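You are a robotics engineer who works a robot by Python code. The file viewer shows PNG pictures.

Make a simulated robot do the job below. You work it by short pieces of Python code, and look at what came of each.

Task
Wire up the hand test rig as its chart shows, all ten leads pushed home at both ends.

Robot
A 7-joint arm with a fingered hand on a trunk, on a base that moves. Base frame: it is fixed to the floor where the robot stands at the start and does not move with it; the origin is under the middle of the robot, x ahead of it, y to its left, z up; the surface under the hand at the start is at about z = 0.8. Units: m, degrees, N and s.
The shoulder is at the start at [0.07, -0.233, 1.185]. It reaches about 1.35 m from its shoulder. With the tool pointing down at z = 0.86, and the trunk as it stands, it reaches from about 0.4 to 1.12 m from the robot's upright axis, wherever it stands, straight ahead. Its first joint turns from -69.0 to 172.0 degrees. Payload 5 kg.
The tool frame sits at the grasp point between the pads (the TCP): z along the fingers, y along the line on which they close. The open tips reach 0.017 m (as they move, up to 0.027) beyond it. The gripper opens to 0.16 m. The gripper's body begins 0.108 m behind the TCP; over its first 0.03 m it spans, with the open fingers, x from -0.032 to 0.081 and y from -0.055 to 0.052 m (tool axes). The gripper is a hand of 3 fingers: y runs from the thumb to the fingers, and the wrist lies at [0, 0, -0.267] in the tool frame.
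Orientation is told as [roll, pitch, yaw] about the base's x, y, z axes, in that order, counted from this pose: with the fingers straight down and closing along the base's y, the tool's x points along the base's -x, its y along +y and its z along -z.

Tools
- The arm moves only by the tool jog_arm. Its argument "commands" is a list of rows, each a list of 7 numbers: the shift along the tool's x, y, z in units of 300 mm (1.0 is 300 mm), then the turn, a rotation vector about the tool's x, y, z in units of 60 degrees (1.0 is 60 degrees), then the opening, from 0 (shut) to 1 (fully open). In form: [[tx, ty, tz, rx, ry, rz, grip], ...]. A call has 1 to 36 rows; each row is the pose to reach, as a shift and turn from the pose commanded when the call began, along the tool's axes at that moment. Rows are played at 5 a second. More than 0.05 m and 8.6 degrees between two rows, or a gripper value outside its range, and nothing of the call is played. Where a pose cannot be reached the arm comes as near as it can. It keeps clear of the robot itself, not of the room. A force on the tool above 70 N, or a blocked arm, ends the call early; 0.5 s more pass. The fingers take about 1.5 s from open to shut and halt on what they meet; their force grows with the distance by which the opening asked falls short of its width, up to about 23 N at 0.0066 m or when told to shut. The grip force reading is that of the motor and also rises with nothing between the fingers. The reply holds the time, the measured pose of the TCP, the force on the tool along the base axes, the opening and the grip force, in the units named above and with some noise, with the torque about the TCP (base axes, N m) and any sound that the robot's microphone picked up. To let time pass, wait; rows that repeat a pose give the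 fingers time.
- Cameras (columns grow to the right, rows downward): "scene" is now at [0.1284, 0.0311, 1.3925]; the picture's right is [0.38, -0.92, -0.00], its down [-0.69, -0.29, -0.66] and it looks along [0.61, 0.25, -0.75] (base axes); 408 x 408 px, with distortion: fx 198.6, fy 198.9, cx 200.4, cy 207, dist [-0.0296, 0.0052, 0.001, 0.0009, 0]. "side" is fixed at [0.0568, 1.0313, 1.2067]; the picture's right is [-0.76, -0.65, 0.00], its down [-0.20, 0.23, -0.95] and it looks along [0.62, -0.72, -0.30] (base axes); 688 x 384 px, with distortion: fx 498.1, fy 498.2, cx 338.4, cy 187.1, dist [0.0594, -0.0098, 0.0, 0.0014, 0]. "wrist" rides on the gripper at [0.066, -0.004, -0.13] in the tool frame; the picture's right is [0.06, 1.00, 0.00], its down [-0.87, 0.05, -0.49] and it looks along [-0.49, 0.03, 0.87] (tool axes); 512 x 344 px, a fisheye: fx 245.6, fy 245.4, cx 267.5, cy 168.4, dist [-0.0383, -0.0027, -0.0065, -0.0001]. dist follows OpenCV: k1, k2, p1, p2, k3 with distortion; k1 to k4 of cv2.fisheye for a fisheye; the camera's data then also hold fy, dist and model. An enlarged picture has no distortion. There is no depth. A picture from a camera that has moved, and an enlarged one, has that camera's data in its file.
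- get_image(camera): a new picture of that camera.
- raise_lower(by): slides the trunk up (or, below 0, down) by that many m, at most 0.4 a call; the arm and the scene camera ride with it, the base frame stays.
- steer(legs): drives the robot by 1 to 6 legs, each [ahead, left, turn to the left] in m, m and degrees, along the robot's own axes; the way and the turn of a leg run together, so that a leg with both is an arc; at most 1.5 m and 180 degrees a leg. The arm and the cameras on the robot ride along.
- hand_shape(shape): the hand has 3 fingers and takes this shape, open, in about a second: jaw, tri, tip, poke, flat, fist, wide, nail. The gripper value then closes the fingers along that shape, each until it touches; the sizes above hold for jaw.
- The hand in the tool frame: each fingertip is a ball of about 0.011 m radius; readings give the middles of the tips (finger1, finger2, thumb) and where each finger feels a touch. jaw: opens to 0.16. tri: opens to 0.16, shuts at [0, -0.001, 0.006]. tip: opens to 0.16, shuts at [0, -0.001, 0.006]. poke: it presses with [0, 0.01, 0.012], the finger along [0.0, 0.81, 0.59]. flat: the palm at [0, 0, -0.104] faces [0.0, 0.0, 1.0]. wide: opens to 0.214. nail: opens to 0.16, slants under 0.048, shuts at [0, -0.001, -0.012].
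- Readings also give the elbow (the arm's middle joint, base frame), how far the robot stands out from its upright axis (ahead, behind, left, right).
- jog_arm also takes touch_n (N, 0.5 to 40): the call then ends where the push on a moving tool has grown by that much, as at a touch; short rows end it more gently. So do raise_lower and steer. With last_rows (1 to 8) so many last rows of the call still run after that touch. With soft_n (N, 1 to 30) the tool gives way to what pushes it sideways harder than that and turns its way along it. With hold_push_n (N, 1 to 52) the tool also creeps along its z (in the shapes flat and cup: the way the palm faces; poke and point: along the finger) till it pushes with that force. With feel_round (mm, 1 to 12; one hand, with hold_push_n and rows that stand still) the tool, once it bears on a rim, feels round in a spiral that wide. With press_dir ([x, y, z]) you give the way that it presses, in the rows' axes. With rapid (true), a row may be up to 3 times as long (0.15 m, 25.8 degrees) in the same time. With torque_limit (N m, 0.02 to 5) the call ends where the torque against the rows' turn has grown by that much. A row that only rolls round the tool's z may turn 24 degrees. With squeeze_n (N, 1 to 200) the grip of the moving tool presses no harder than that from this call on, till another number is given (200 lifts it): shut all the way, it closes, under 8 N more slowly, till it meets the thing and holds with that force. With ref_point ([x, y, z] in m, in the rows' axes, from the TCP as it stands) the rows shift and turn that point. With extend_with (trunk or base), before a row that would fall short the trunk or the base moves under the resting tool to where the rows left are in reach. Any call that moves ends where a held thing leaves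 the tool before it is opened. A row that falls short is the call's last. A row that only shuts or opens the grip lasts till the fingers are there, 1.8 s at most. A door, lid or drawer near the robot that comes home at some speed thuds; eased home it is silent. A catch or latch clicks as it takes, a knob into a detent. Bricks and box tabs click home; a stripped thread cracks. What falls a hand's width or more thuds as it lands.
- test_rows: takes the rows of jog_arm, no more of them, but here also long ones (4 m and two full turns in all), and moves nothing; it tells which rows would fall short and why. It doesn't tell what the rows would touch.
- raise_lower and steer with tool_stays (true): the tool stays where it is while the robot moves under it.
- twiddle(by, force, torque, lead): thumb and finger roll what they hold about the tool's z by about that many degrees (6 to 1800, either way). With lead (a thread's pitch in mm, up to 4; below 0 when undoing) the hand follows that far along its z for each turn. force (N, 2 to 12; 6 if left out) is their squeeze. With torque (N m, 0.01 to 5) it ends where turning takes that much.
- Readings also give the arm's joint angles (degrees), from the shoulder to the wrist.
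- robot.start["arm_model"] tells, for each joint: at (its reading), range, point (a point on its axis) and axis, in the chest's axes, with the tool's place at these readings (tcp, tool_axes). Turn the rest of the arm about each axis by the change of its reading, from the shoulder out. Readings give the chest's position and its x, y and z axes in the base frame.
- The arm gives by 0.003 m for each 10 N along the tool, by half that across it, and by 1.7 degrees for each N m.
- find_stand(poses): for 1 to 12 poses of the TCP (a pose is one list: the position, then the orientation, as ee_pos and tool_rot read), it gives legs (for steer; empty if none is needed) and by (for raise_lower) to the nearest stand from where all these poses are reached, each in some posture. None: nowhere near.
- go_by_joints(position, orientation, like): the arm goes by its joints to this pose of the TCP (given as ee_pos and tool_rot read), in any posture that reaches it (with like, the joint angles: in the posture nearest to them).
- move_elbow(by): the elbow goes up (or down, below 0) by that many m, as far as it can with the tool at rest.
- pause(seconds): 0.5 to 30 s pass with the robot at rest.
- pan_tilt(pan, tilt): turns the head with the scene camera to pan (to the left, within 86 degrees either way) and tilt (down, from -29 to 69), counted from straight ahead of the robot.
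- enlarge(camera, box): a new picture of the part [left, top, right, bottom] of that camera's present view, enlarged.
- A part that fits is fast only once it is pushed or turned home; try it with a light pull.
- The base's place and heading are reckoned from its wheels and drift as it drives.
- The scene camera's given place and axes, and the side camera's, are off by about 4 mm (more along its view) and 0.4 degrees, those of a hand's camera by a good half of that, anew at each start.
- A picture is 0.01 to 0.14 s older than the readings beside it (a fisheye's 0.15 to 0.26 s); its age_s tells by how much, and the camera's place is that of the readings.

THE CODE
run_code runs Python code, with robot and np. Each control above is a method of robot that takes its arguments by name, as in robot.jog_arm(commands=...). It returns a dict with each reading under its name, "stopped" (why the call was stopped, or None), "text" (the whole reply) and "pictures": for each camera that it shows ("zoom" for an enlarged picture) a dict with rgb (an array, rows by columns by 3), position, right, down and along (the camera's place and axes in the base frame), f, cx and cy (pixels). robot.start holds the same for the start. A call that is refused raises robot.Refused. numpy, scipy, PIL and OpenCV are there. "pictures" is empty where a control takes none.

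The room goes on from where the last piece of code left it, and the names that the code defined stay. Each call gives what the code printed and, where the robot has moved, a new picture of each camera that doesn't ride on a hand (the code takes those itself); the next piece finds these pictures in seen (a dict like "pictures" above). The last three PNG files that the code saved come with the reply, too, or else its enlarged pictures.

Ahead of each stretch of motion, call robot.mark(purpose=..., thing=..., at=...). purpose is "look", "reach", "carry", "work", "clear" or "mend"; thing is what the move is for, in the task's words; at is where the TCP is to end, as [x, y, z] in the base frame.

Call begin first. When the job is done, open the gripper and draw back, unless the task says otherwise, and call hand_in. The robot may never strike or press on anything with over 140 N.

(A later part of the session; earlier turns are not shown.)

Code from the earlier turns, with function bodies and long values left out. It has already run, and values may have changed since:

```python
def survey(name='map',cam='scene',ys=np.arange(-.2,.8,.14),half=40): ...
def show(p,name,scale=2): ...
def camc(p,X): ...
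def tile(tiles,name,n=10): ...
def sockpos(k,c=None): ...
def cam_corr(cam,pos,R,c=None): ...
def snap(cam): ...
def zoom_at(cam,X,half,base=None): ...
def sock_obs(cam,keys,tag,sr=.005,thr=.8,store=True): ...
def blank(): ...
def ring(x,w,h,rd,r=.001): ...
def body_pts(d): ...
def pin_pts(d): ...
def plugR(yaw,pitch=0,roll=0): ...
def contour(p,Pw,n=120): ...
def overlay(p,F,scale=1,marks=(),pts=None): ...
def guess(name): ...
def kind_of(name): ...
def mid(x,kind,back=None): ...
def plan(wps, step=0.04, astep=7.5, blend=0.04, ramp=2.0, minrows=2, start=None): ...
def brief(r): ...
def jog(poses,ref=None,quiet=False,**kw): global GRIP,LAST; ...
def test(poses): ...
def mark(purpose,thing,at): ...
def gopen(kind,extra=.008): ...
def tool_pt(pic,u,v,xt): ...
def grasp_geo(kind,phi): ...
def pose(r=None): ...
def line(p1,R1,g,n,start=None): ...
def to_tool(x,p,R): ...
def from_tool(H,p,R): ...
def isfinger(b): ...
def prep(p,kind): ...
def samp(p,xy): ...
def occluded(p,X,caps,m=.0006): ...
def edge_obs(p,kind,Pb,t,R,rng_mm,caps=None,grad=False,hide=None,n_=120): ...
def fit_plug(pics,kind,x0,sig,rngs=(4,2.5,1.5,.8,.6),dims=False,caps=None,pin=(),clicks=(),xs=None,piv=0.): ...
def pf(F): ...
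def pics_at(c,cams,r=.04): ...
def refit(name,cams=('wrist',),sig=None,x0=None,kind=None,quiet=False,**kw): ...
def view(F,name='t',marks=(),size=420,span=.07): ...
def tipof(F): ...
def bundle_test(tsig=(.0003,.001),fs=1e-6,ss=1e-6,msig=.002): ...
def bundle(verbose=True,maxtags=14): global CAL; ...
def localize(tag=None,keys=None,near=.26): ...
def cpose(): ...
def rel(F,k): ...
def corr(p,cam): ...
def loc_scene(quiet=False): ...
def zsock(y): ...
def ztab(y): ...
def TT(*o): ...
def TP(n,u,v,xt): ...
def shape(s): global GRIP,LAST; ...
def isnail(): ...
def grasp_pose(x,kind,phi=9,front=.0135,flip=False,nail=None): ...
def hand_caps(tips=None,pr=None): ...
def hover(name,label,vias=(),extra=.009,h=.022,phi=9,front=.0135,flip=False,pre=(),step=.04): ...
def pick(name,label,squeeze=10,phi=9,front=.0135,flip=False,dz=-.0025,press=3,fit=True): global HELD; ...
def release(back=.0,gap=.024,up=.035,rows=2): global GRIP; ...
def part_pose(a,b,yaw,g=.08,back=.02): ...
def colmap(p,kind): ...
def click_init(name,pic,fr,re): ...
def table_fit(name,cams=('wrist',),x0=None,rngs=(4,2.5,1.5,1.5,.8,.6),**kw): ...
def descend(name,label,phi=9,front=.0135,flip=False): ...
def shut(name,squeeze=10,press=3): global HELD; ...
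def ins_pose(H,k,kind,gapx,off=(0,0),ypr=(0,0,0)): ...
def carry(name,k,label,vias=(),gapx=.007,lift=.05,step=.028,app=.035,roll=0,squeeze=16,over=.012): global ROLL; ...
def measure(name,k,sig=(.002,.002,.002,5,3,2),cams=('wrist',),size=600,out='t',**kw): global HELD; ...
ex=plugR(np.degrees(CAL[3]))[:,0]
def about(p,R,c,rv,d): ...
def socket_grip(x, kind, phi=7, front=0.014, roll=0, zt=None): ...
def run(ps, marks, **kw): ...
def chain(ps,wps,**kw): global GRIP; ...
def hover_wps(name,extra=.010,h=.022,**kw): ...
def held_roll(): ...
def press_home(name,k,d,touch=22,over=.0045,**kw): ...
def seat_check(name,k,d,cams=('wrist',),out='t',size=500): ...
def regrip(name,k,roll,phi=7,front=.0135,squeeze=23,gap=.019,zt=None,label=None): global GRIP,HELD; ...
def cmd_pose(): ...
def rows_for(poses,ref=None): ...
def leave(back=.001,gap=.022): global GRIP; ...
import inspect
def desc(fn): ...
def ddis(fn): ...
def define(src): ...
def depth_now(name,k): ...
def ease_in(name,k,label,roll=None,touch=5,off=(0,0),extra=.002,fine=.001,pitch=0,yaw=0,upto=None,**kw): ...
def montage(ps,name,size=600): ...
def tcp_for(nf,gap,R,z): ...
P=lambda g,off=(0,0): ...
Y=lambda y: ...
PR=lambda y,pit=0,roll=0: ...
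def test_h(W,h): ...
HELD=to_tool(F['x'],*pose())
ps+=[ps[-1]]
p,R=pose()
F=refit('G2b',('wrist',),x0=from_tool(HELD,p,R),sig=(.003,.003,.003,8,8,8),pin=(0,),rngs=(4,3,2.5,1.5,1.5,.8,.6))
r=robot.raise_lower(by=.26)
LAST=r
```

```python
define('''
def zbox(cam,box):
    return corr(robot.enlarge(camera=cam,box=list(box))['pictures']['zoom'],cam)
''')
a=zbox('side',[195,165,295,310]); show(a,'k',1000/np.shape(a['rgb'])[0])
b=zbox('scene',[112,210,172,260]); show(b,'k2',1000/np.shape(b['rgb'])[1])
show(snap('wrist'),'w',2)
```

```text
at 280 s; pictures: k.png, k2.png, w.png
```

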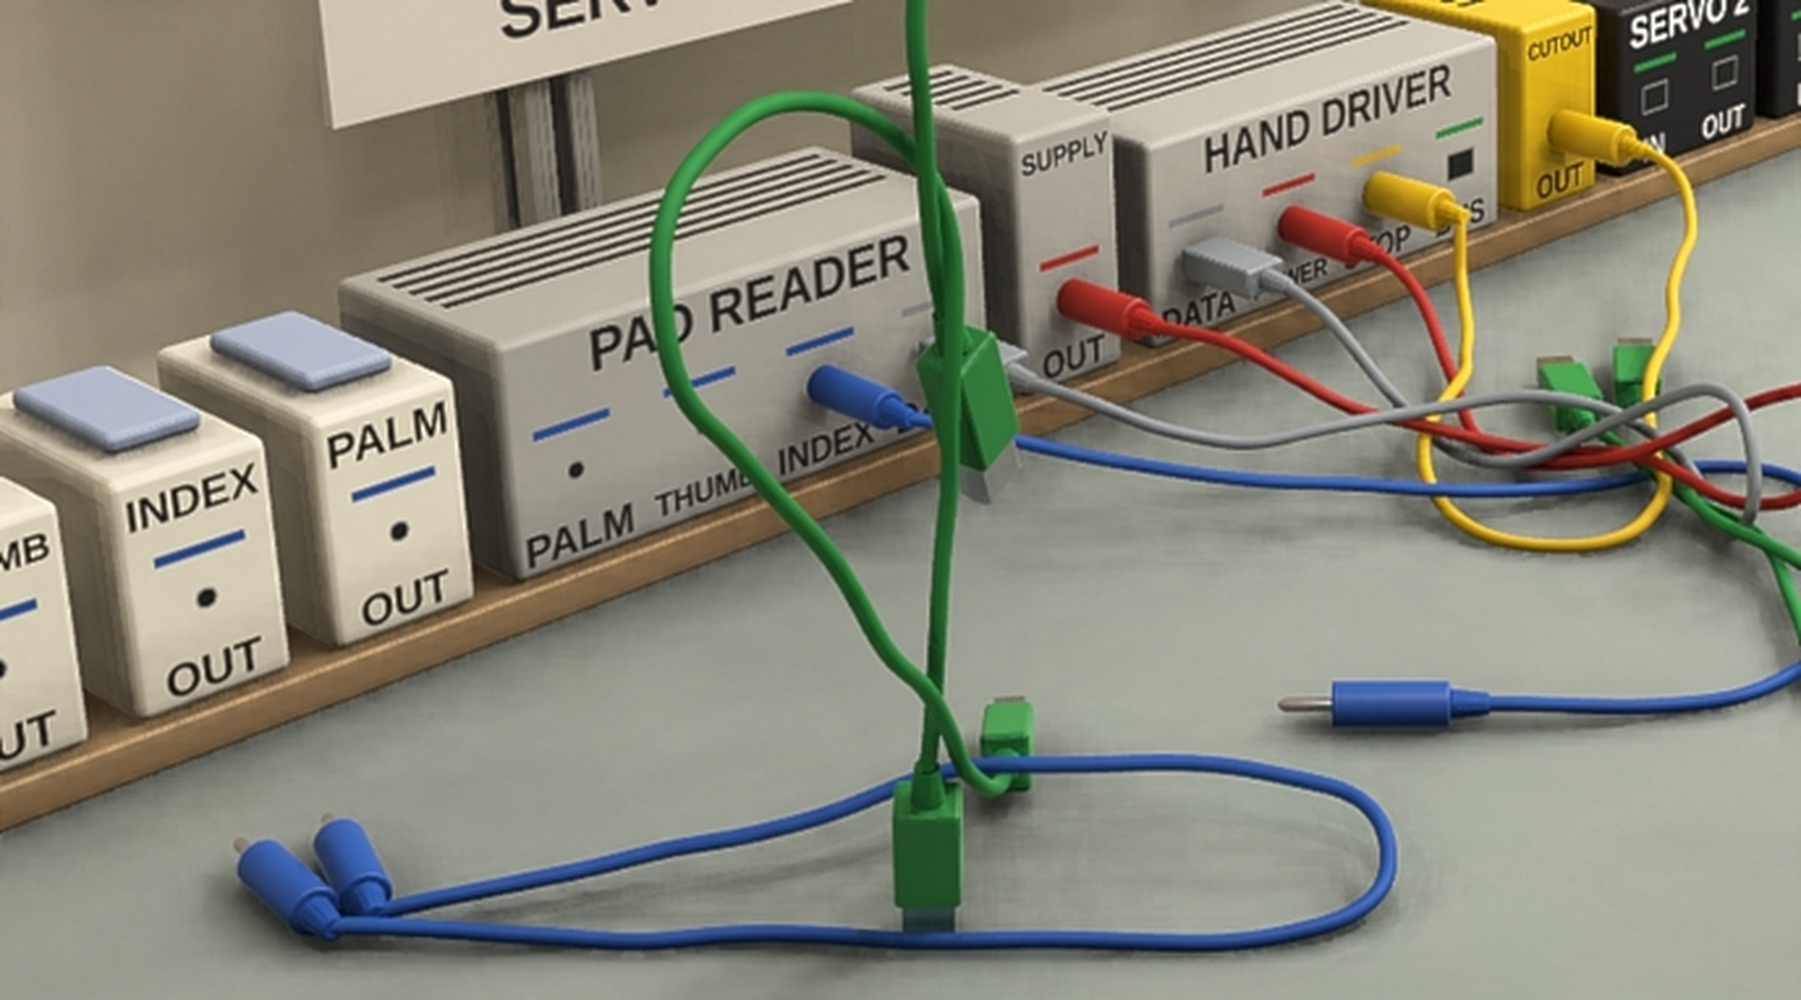

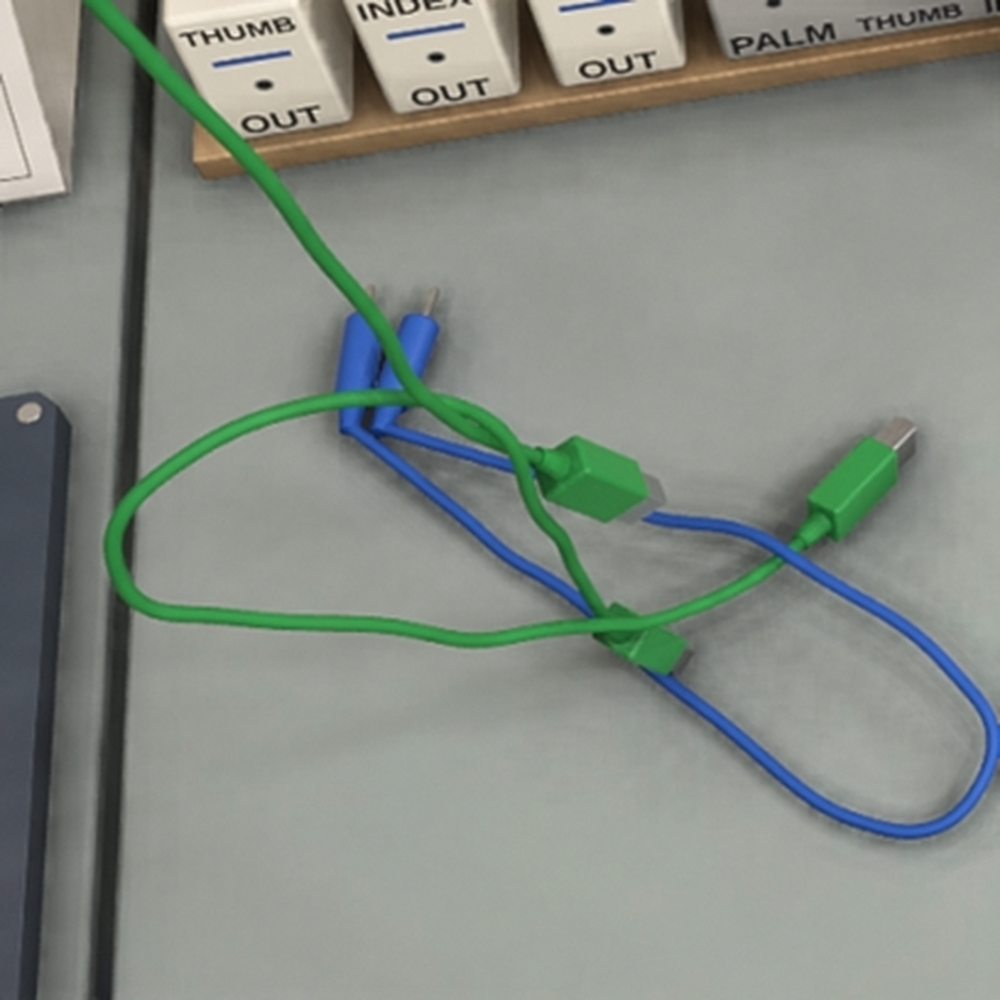

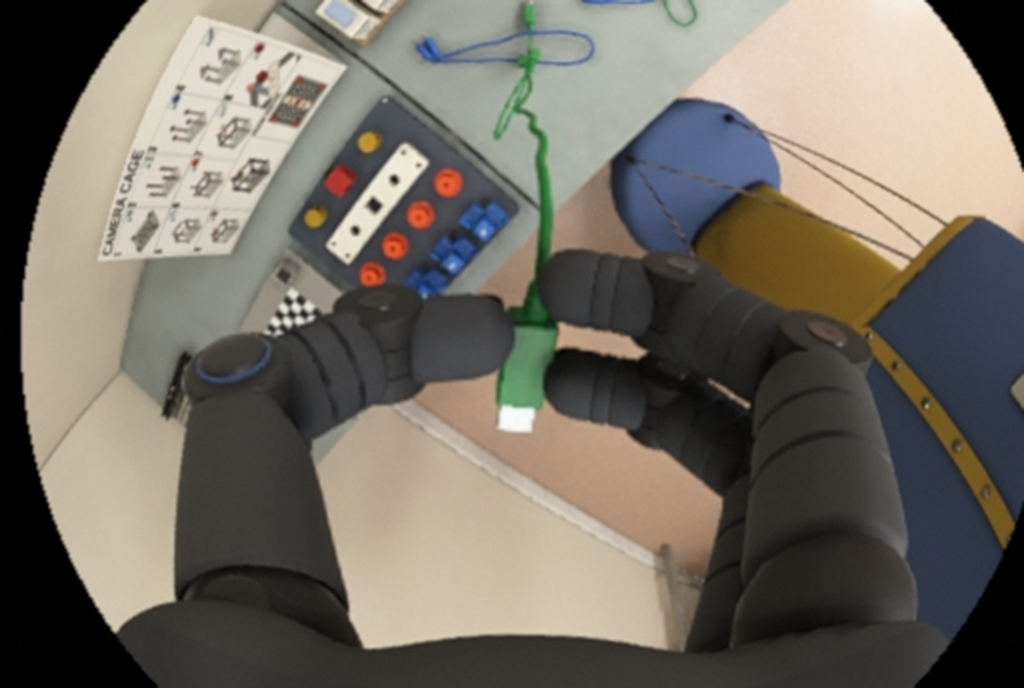

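```python
define('''
def tri2(pa,a,pb,b):
    o1,d1=pray(pa,*a); o2,d2=pray(pb,*b); t=np.linalg.lstsq(np.c_[d1,-d2],o2-o1,rcond=None)[0]
    return np.r_[(o1+d1*t[0]+o2+d2*t[1])/2,np.linalg.norm(o1+d1*t[0]-o2-d2*t[1])]
''')
for n,a,b in (('twin tip',(985,485),(650,497)),('twin rear',(955,350),(565,465)),('cross',(920,160),(412,398)),('G1a tip',(928,930),(680,662)),('G1a rear',(927,800),(625,630)),('G1b rear',(1005,765),(825,520)),('arch',(660,260),(115,560))):
    print(n,tri2('k',a,'k2',b))
```

```text
twin tip [0.6041 0.5987 0.9083 0.0002]
twin rear [0.5942 0.6129 0.9465 0.    ]
cross [0.5816 0.6344 0.9993 0.0103]
G1a tip [0.6148 0.612  0.7994 0.0029]
G1a rear [0.6045 0.6194 0.8397 0.0002]
G1b rear [0.6448 0.5641 0.8124 0.0004]
arch [0.5573 0.7068 0.9994 0.0025]
at 280 s; pictures: none, as the robot has not moved
```

```python
ps=plan([(np.array([.56,.645,1.40]),Y(95),0),(np.array([.585,.62,1.335]),Y(55),0)],step=.016,astep=7,blend=.03,ramp=3); ps+=[ps[-1]]*2
print(len(ps),test(ps)[:30])
r=run(ps,{0:('mend','green lead 1: free it from the other green lead',ps[-1][0])})
a=zbox('side',[195,165,295,310]); show(a,'k',900/np.shape(a['rgb'])[0])
b=zbox('scene',[112,210,172,260]); show(b,'k2',900/np.shape(b['rgb'])[1])
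```

```text
16 every row is in reach
fingerti
at [0.5847, 0.6204, 1.3351] [0.0, 0.0, 55.0] [0.4, -0.2, -0.8] [125.6, 10.1, -102.1, 113.1, -70.8, 29.9, 49.6] [[0.015, 0.0106, -0.0112], [-0.0145, 0.0144, -0.0118], [-0.0001, -0.0166, -0.0142]]
at 283 s; pictures: scene, side, k.png, k2.png
```

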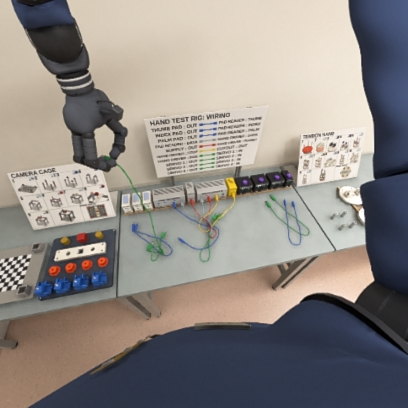

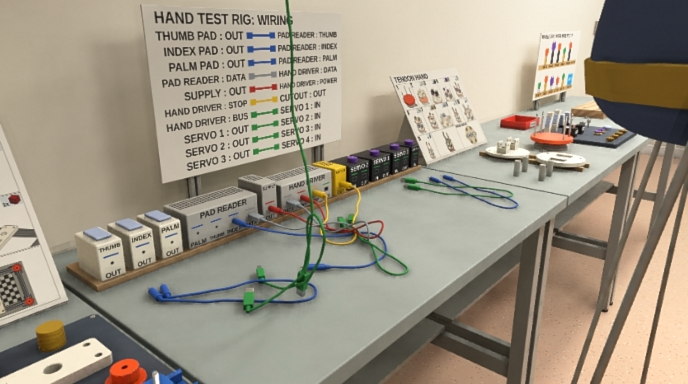

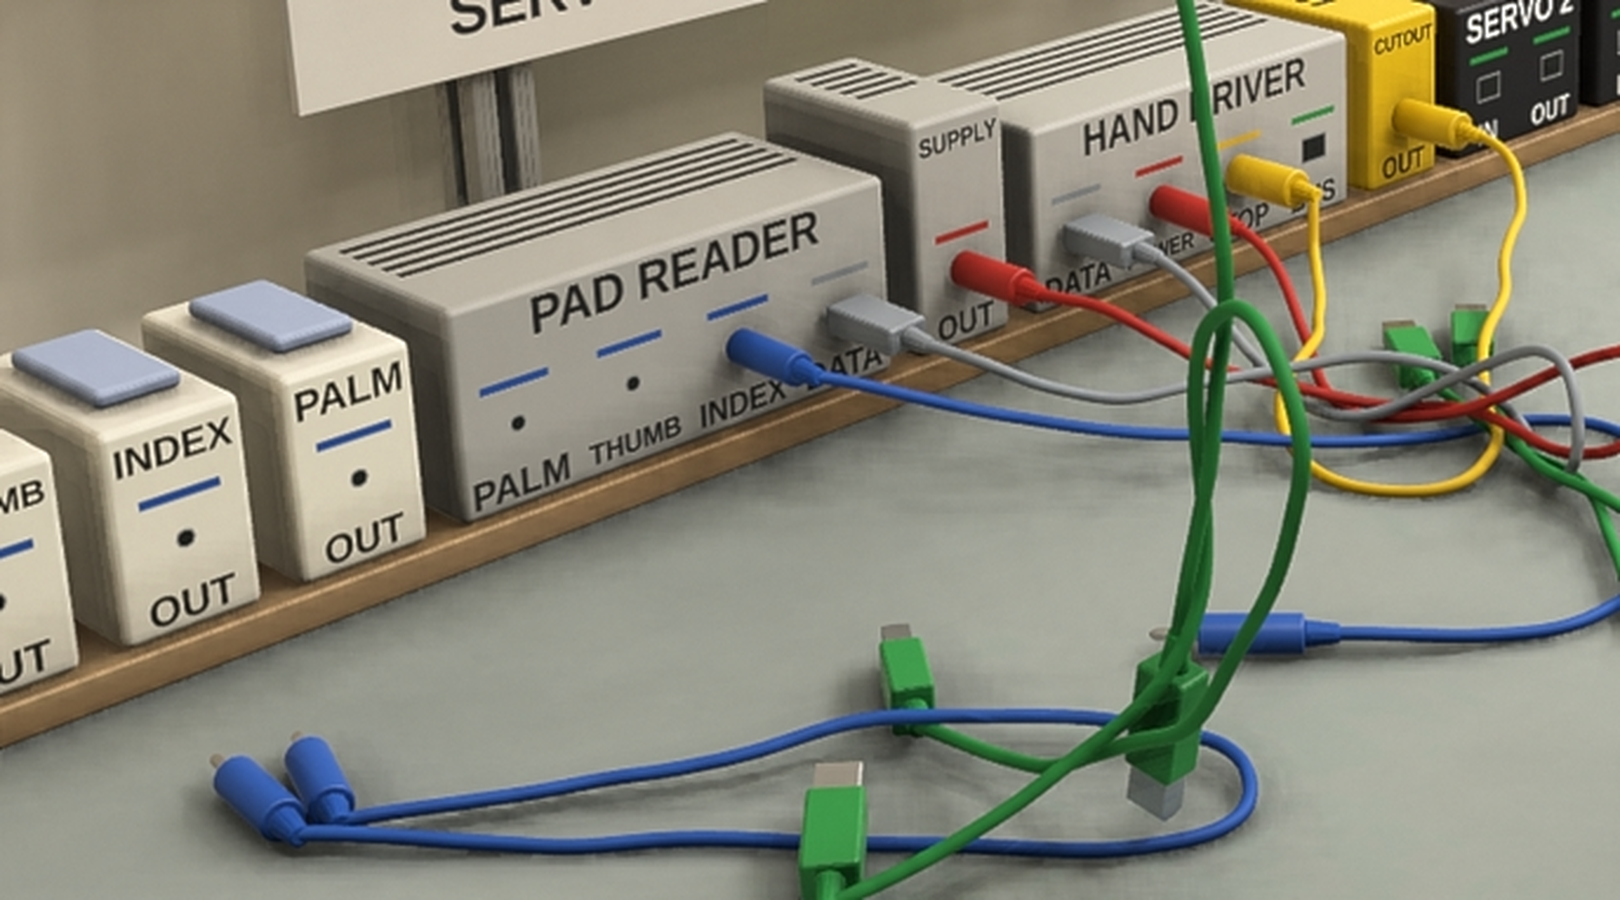

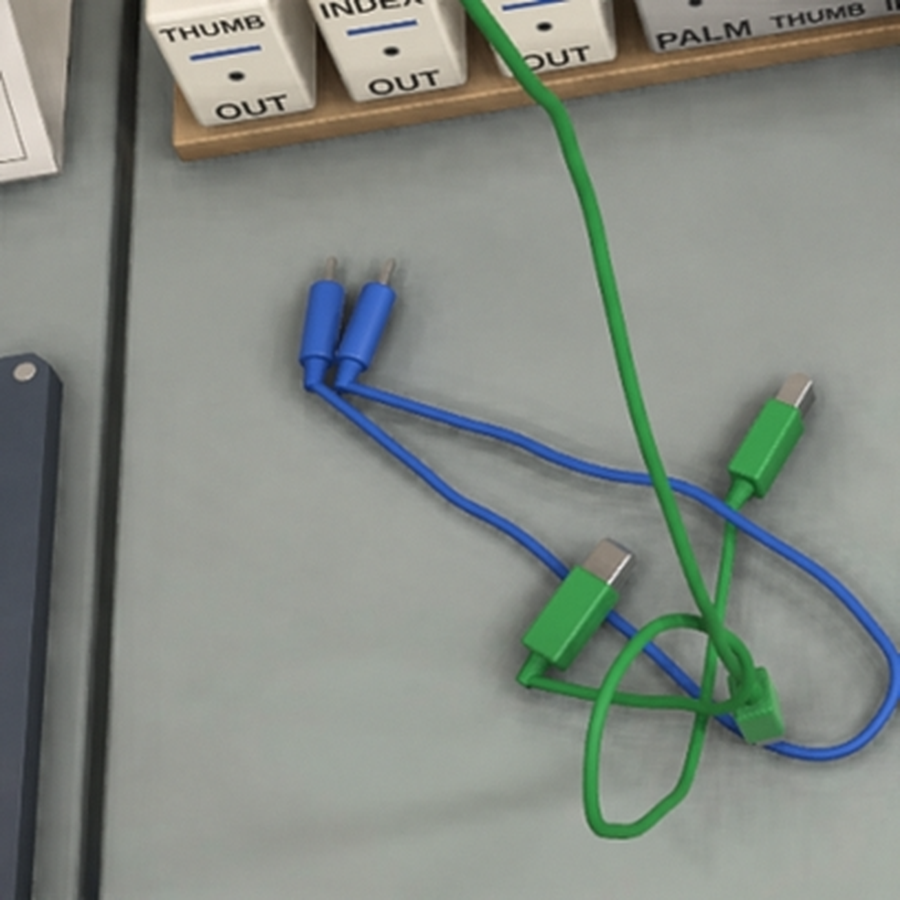

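```python
ps=plan([(np.array([.59,.60,1.53]),Y(10),0)],step=.018,astep=7,ramp=3); ps+=[ps[-1]]*3
print(len(ps),test(ps)[:30])
r=run(ps,{0:('mend','green lead 1: free it from the other green lead',ps[-1][0])})
a=zbox('side',[190,90,360,320]); show(a,'k',900/np.shape(a['rgb'])[0])
b=zbox('scene',[112,190,192,270]); show(b,'k2',900/np.shape(b['rgb'])[1])
```

```text
17 every row is in reach
fingerti
at [0.5905, 0.6017, 1.5321] [0.4, -0.1, 9.9] [-0.5, 1.0, 0.5] [145.4, 10.7, -107.6, 103.9, -69.3, 50.9, 84.6] [[0.015, 0.0106, -0.0112], [-0.0145, 0.0144, -0.0118], [-0.0001, -0.0166, -0.0142]]
at 288 s; pictures: scene, side, k.png, k2.png
```

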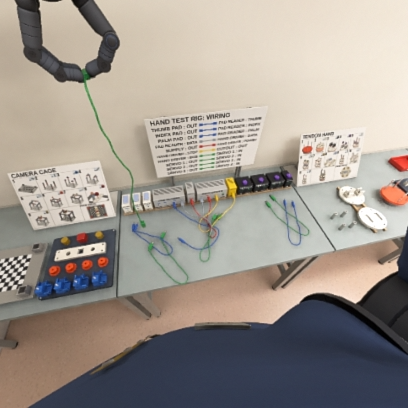

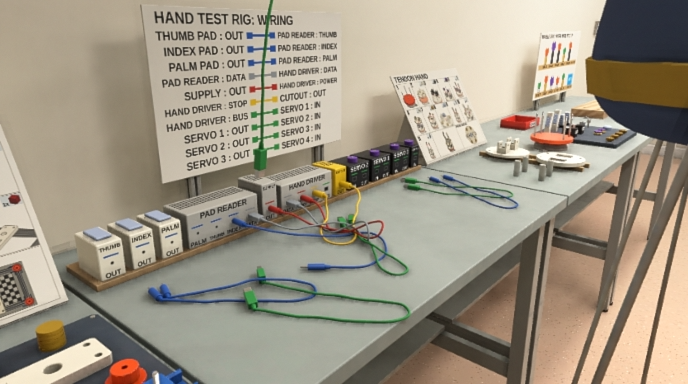

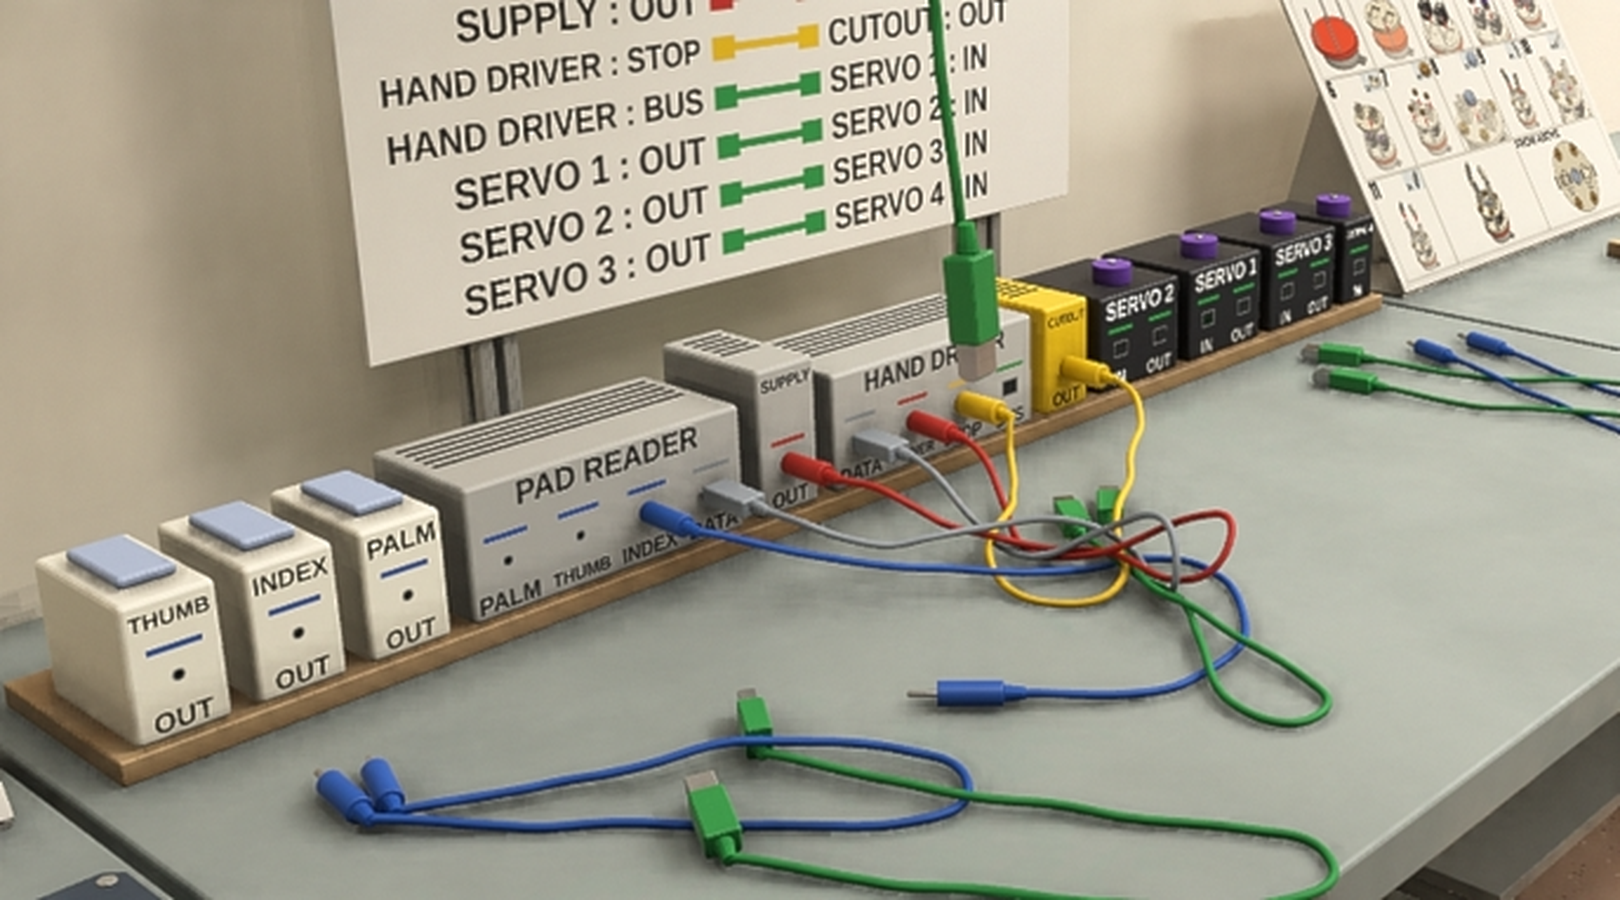

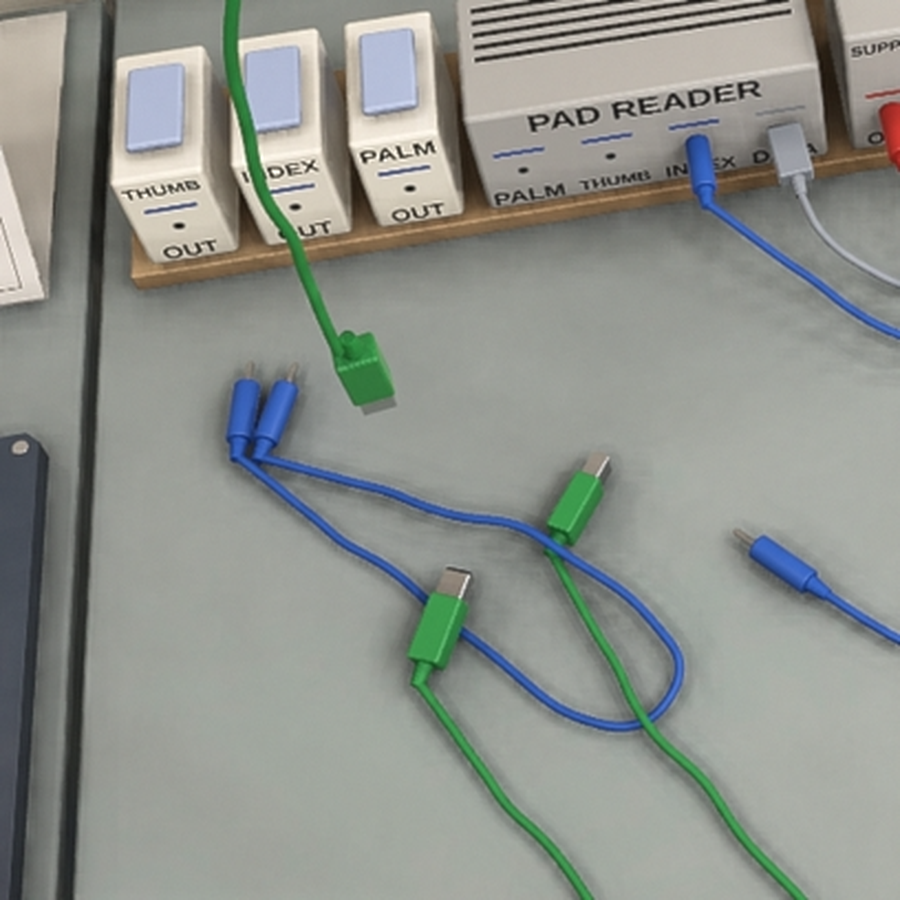

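```python
loc_scene()
survey(ys=np.arange(-.15,.8,.14),half=32)
a=zbox('side',[230,130,290,180]); show(a,'k',600/np.shape(a['rgb'])[0])
b=zoom_at('scene',np.array([.575,.6,1.02]),10); show(b,'k2',600/np.shape(b['rgb'])[1])
print(pose()[0], LAST['trunk travel left (down, up)'] if 'trunk travel left (down, up)' in LAST else '')
```

```text
scene loc 5 [-0.2  0.1  0.3] [-0.   -0.01 -0.02] res 0.21
[0.5908 0.6005 1.5318] [-0.861, 0.079]
at 297 s; pictures: map.png, k.png, k2.png
```

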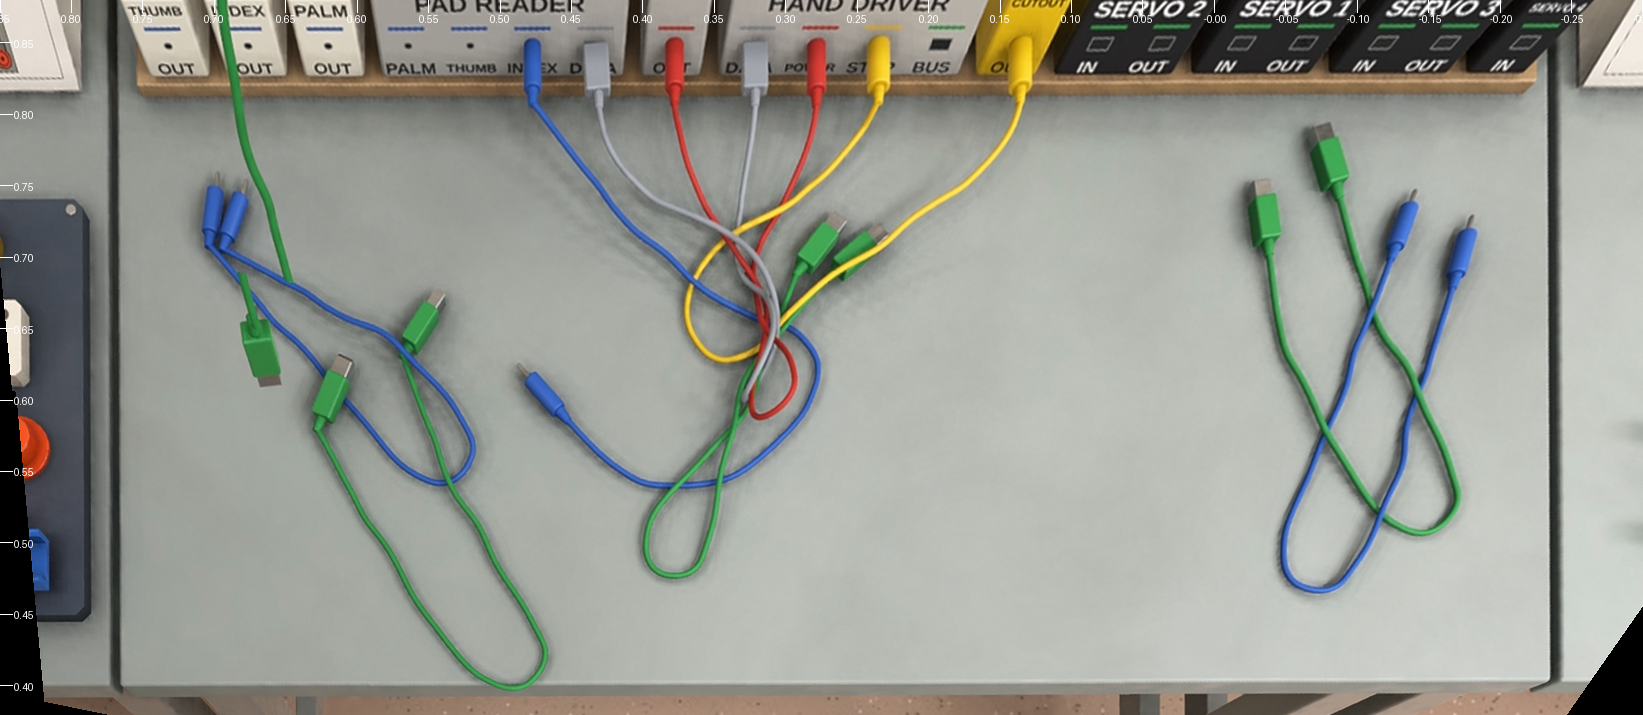

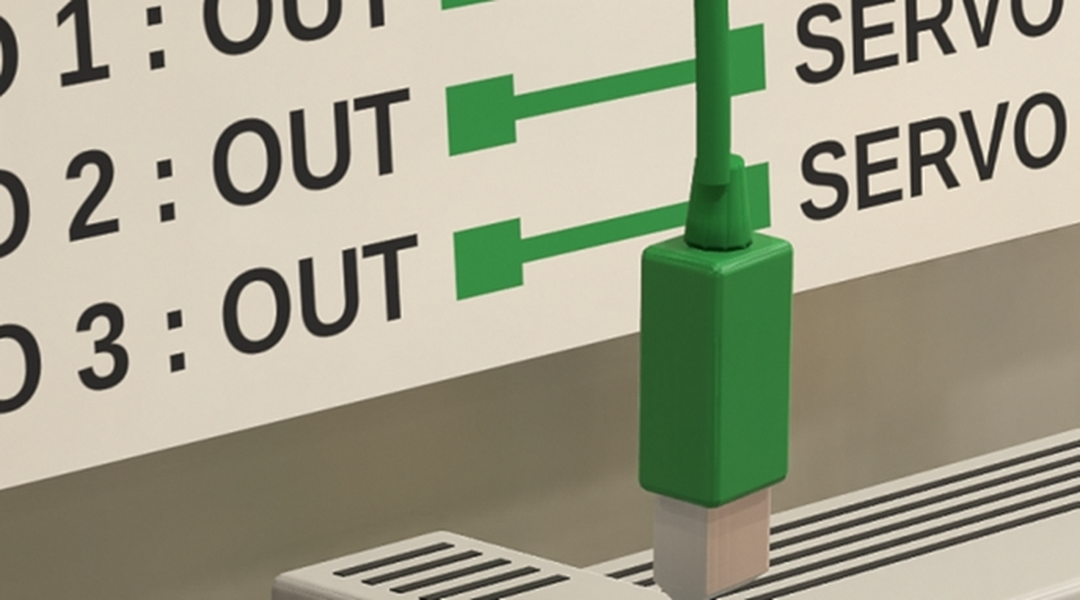

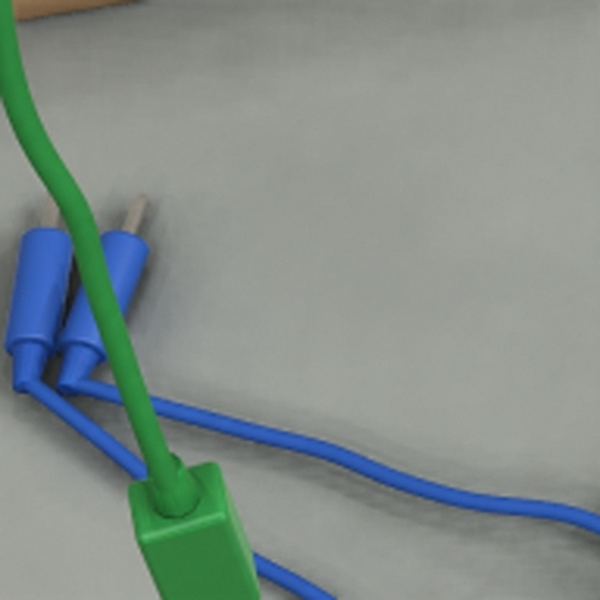

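```python
p,R=pose()
F=refit('G2b',('wrist',),x0=from_tool(HELD,p,R),sig=(.003,.003,.003,8,8,8),pin=(0,),rngs=(4,3,2.5,1.5,1.5,.8,.6)); HELD=to_tool(F['x'],p,R); print(HELD[0]*1e3)
Wl=[(np.array([.53,.42,1.47]),Y(-55),0),(np.array([.495,.29,1.39]),Y(-88),0),(np.array([.49,.225,1.338]),Y(-90),0),(np.array([.49,.125,1.30]),Y(-90),0),(np.array([.49,.07,1.23]),Y(-85),0)]
psA=plan(Wl,step=.02,astep=7,blend=.03,ramp=5)
pi,Ri=ins_pose(HELD,'S2O','g',.006)
print(len(psA),test(psA[:36])[:200])
print(test_long([(w[0],w[1]) for w in Wl]+[([.51,.02,1.10],Y(-55)),([.62,.015,.97],Y(-15)),(pi-ex*.04+[0,0,.02],Ri),(pi,Ri)]))
blank()
```

```text
G2b x [0.6178 0.6008 1.5344] ypr [ 4.1 -0.2 -1.8] sd [0.27 0.06 0.34 0.15 0.48 0.57] n [(0, 0, 52), (0, 1, 31)] rms 0.33 dims [29.4 14.8 12.1] pl 12.5
[-26.6013  -4.3844  -2.5602]
37 would fall short: row 19, 20, 21, 22, 23, 24, 25 (row 19: joint 5, 7 at its end (1 is at the shoulder); short by 0.008 m and 2.0 degrees; another posture of the arm reaches the last pose; with extend_
would fall short: row 2, 3 (row 2: joint 5, 7 at its end (1 is at the shoulder); short by 0.034 m and 7.0 degrees; another posture of the arm reaches the last pose; with extend_with the robot looks for a place from which the rows are in reach)
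at 301 s; pictures: scene, side, z.png
```

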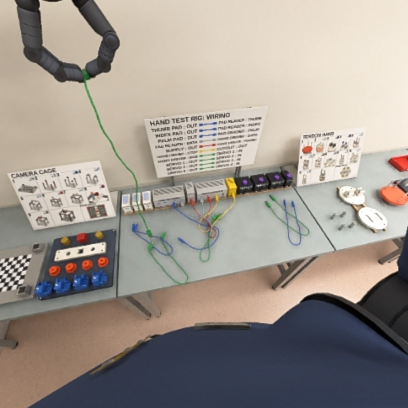

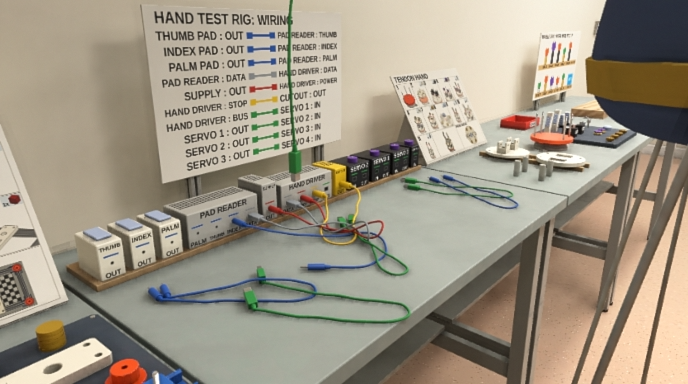

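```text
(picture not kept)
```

```python
Wl=[(np.array([.53,.42,1.47]),Y(-40),0),(np.array([.485,.28,1.385]),Y(-70),0),(np.array([.495,.21,1.336]),Y(-75),0),(np.array([.525,.115,1.305]),Y(-76),0),(np.array([.535,.065,1.24]),Y(-70),0),(np.array([.545,.02,1.11]),Y(-48),0),(np.array([.64,.015,.97]),Y(-12),0),(pi-ex*.04+[0,0,.018],Ri,0),(pi-ex*.015,Ri,0),(pi,Ri,0)]
ps=plan(Wl,step=.022,astep=7,blend=.03,ramp=5); ps+=[ps[-1]]*2
print(len(ps),test(ps[:36])[:200]); print(test_long([(w[0],w[1]) for w in Wl]))
print([ (i,round(q[0][2],3)) for i,q in enumerate(ps) if i%6==0])
```

```text
60 every row is in reach
fingertips at the last pose, as now bent (base frame): [[0.538, 0.056, 1.168], [0.557, 0.032, 1.17], [0.523, 0.028, 1.171]]
every row is in reach

[(0, np.float64(1.531)), (6, np.float64(1.501)), (12, np.float64(1.455)), (18, np.float64(1.389)), (24, np.float64(1.325)), (30, np.float64(1.256)), (36, np.float64(1.136)), (42, np.float64(1.025)), (48, np.float64(0.923)), (54, np.float64(0.838))]
at 305 s; pictures: scene, side
```

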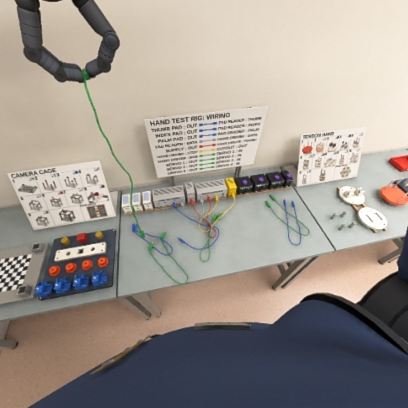

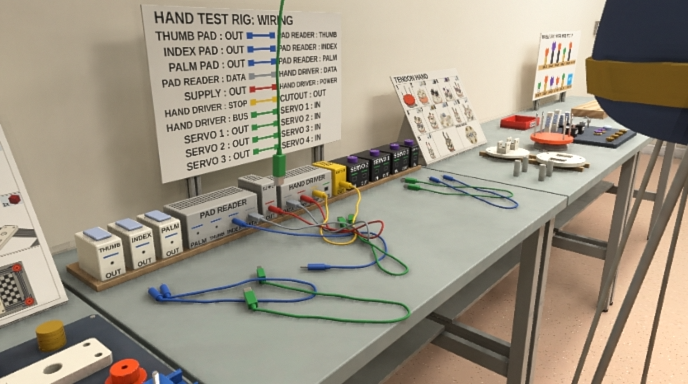

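```python
ps=plan(Wl[:5],step=.021,astep=7,blend=.03,ramp=5); print(len(ps))
r=run(ps[:36],{0:('carry','green lead 1, first plug to SERVO 2 OUT',pi)})
montage([zoom_at('side',np.array([.52,.2,.83]),(70,45)),zoom_at('scene',np.array([.52,.18,.82]),26)],'m',800)
```

```text
36
at [0.5299, 0.0652, 1.2413] [0.1, -0.3, -70.7] [0.2, -0.2, 0.2] [143.3, 66.8, -135.2, 133.1, -81.6, 16.6, 130.5] [[0.015, 0.0106, -0.0112], [-0.0145, 0.0144, -0.0118], [-0.0007, -0.0166, -0.0132]]
at 316 s; pictures: scene, side, m.png
```

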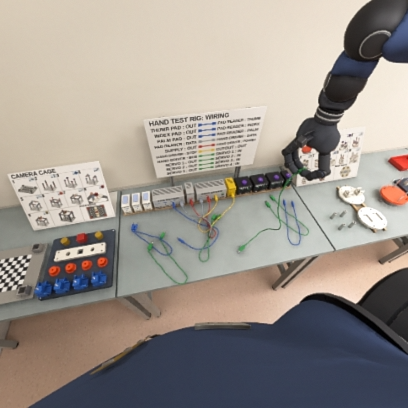

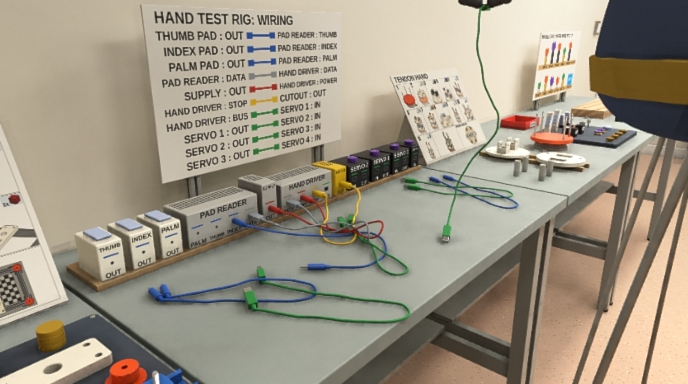

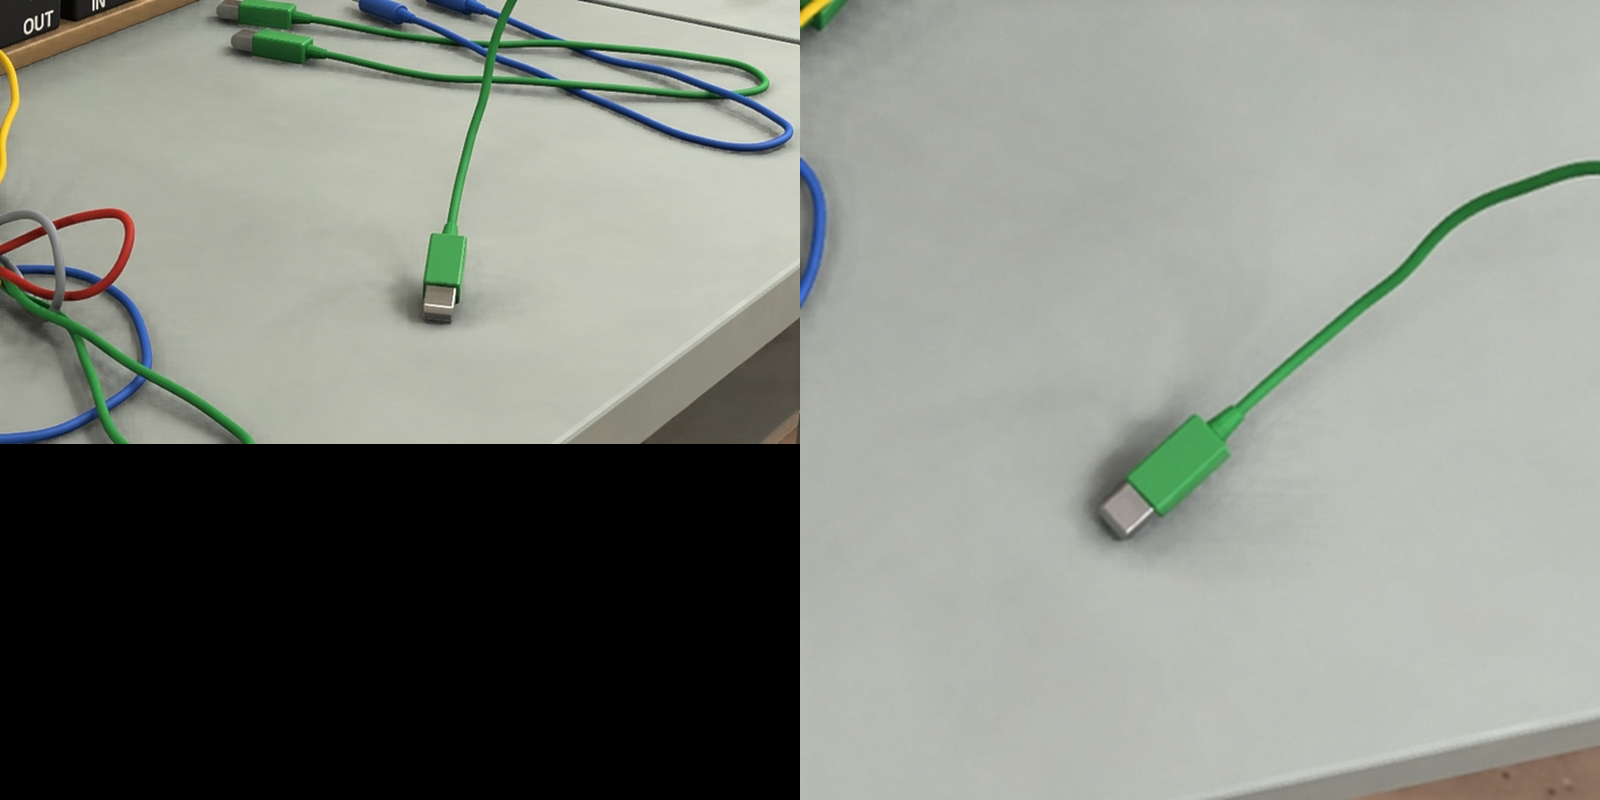

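```python
ps=plan(Wl[5:],step=.028,astep=7,blend=.03,ramp=3); ps+=[ps[-1]]*2; print(len(ps))
r=run(ps,{0:('carry','green lead 1, first plug to SERVO 2 OUT',pi)})
loc_scene()
F=measure('G2b','S2O',sig=(.002,.002,.002,4,4,5),cams=('wrist','scene'))
```

```text
24
at [0.7821, 0.0573, 0.8349] [2.4, -0.5, 6.5] [-0.8, 0.0, 0.0] [88.1, 48.1, -122.9, 86.1, -53.9, 2.3, 32.4] [[0.015, 0.0106, -0.0112], [-0.0145, 0.0144, -0.0118], [-0.0007, -0.0166, -0.0132]]
scene loc 6 [-0.2 -0.   0.3] [-0.   -0.01 -0.03] res 0.16
loc ['S3I'] [-0.4 -0.1 -0.2] [ 0.01  0.03 -0.03] res 0.01
G2b x [0.8094 0.0556 0.8371] ypr [ 0.8 -0.9  1. ] sd [0.22 0.05 0.27 0.15 0.43 0.61] n [(0, 0, 44), (0, 1, 30), (1, 0, 12)] rms 0.27 dims [29.4 14.8 12.1] pl 12.5
tip-S2O [-4.42  4.56 -1.58] mm, ypr [ 0.5 -0.9  1. ] in tool [-26.9448  -4.2407  -2.03  ]
at 321 s; pictures: scene, side, t.png
```

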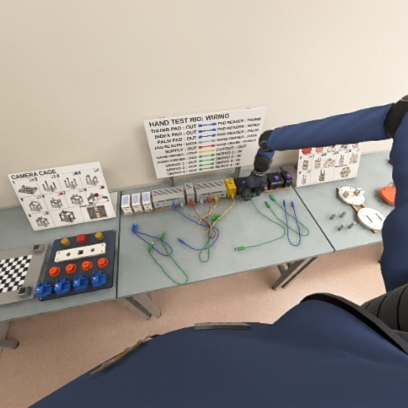

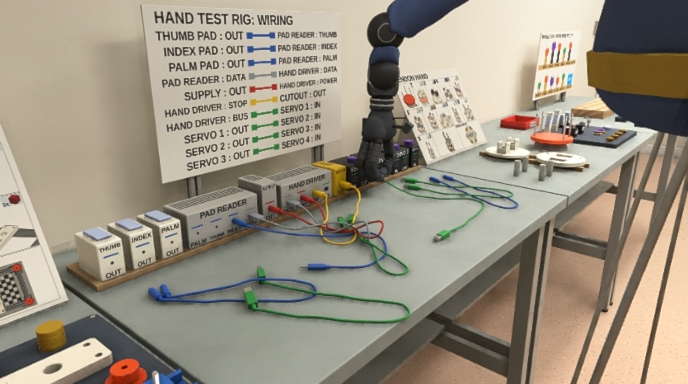

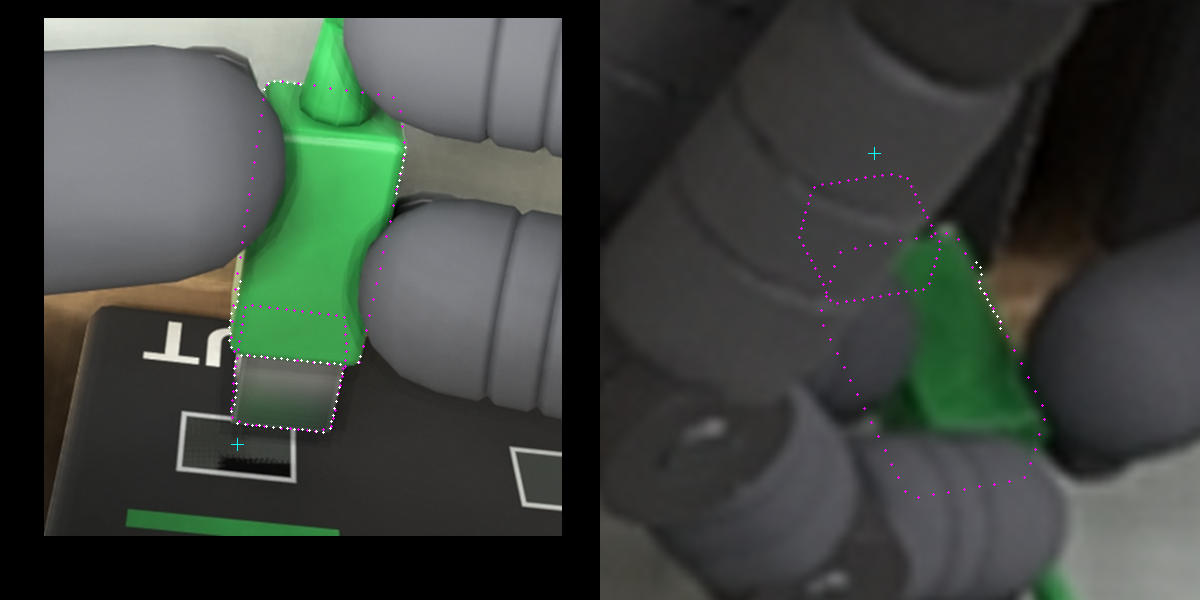

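```python
define('''
def enter(name,k,label,touch=4,upto=.0105,off=(0,0),fix=(1,1,1),keep=(0,0,0)):
    # line up (turning only by the share 'fix' of each error) and go in lightly
    kind=kind_of(name); x=from_tool(HELD,*pose()); e=np.array([x[3]-np.degrees(CAL[3]),x[4],x[5]])
    ypr=tuple(np.array(keep)+(e-np.array(keep))*(1-np.array(fix,float)))
    if DIM[kind]['rd']: ypr=(ypr[0],ypr[1],e[2])
    P=lambda g:(*ins_pose(HELD,k,kind,-g,off,ypr),0); g0=depth_now(name,k)
    mark('work',label,P(DIM[kind]['pl'])[0])
    g1=min(-.0025,max(g0+.001,-.004)); ps=line(*P(g1)[:2],0,2); g=g1
    while g<upto-1e-6: g=min(g+(.0012 if g<.003 else .002),upto); ps.append(P(g))
    r=jog(ps,touch_n=touch); d=depth_now(name,k); print('depth by pose %.1f'%(d*1e3)); return d
''')
d=enter('G2b','S2O','green lead 1 into SERVO 2 OUT',fix=(0,0,0))
d=seat('G2b','S2O',d)
```

```text
ee_pos: [0.7877, 0.0522, 0.8389] | tool_rot: [2.4, -0.7, 6.5] | ft_force: [-0.6, 0.3, 1.2] | torque: [0.02, -0.05, 0.03] | finger_gap: 0.006 | grasp_force: 8.7 | fingertips: [[0.0145, 0.0103, -0.0109], [-0.0145, 0.0144, -0.0118], [-0.0007, -0.0166, -0.0132]] | touch: [[0.0088, 0.0035, -0.0025], [-0.0129, 0.0072, -0.0049], [-0.0043, -0.0081, -0.004]] | joint angles: [88.1, 48.1, -122.8, 85.1, -54.0, 2.8, 31.6] | joints allow a turn about the tool's z of: [150.0, -210.0] | stopped in row 8: the force on the tool changed by as much as was asked; the commanded pose now lies on the row's line, as far along as the tool got
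depth by pose 1.4
loc ['S3I', 'S3O'] [-0.2 -0.1 -0.2] [ 0.01  0.02 -0.  ] res 0.03
tip-S2O [-0.48  0.59 -1.51] mm, ypr [ 2.8 -6.6 -0. ] depth -0.4 of 12.5 in tool [-25.4734  -3.5581  -0.5129] rms 0.52
at 323 s; pictures: scene, side, t.png
```

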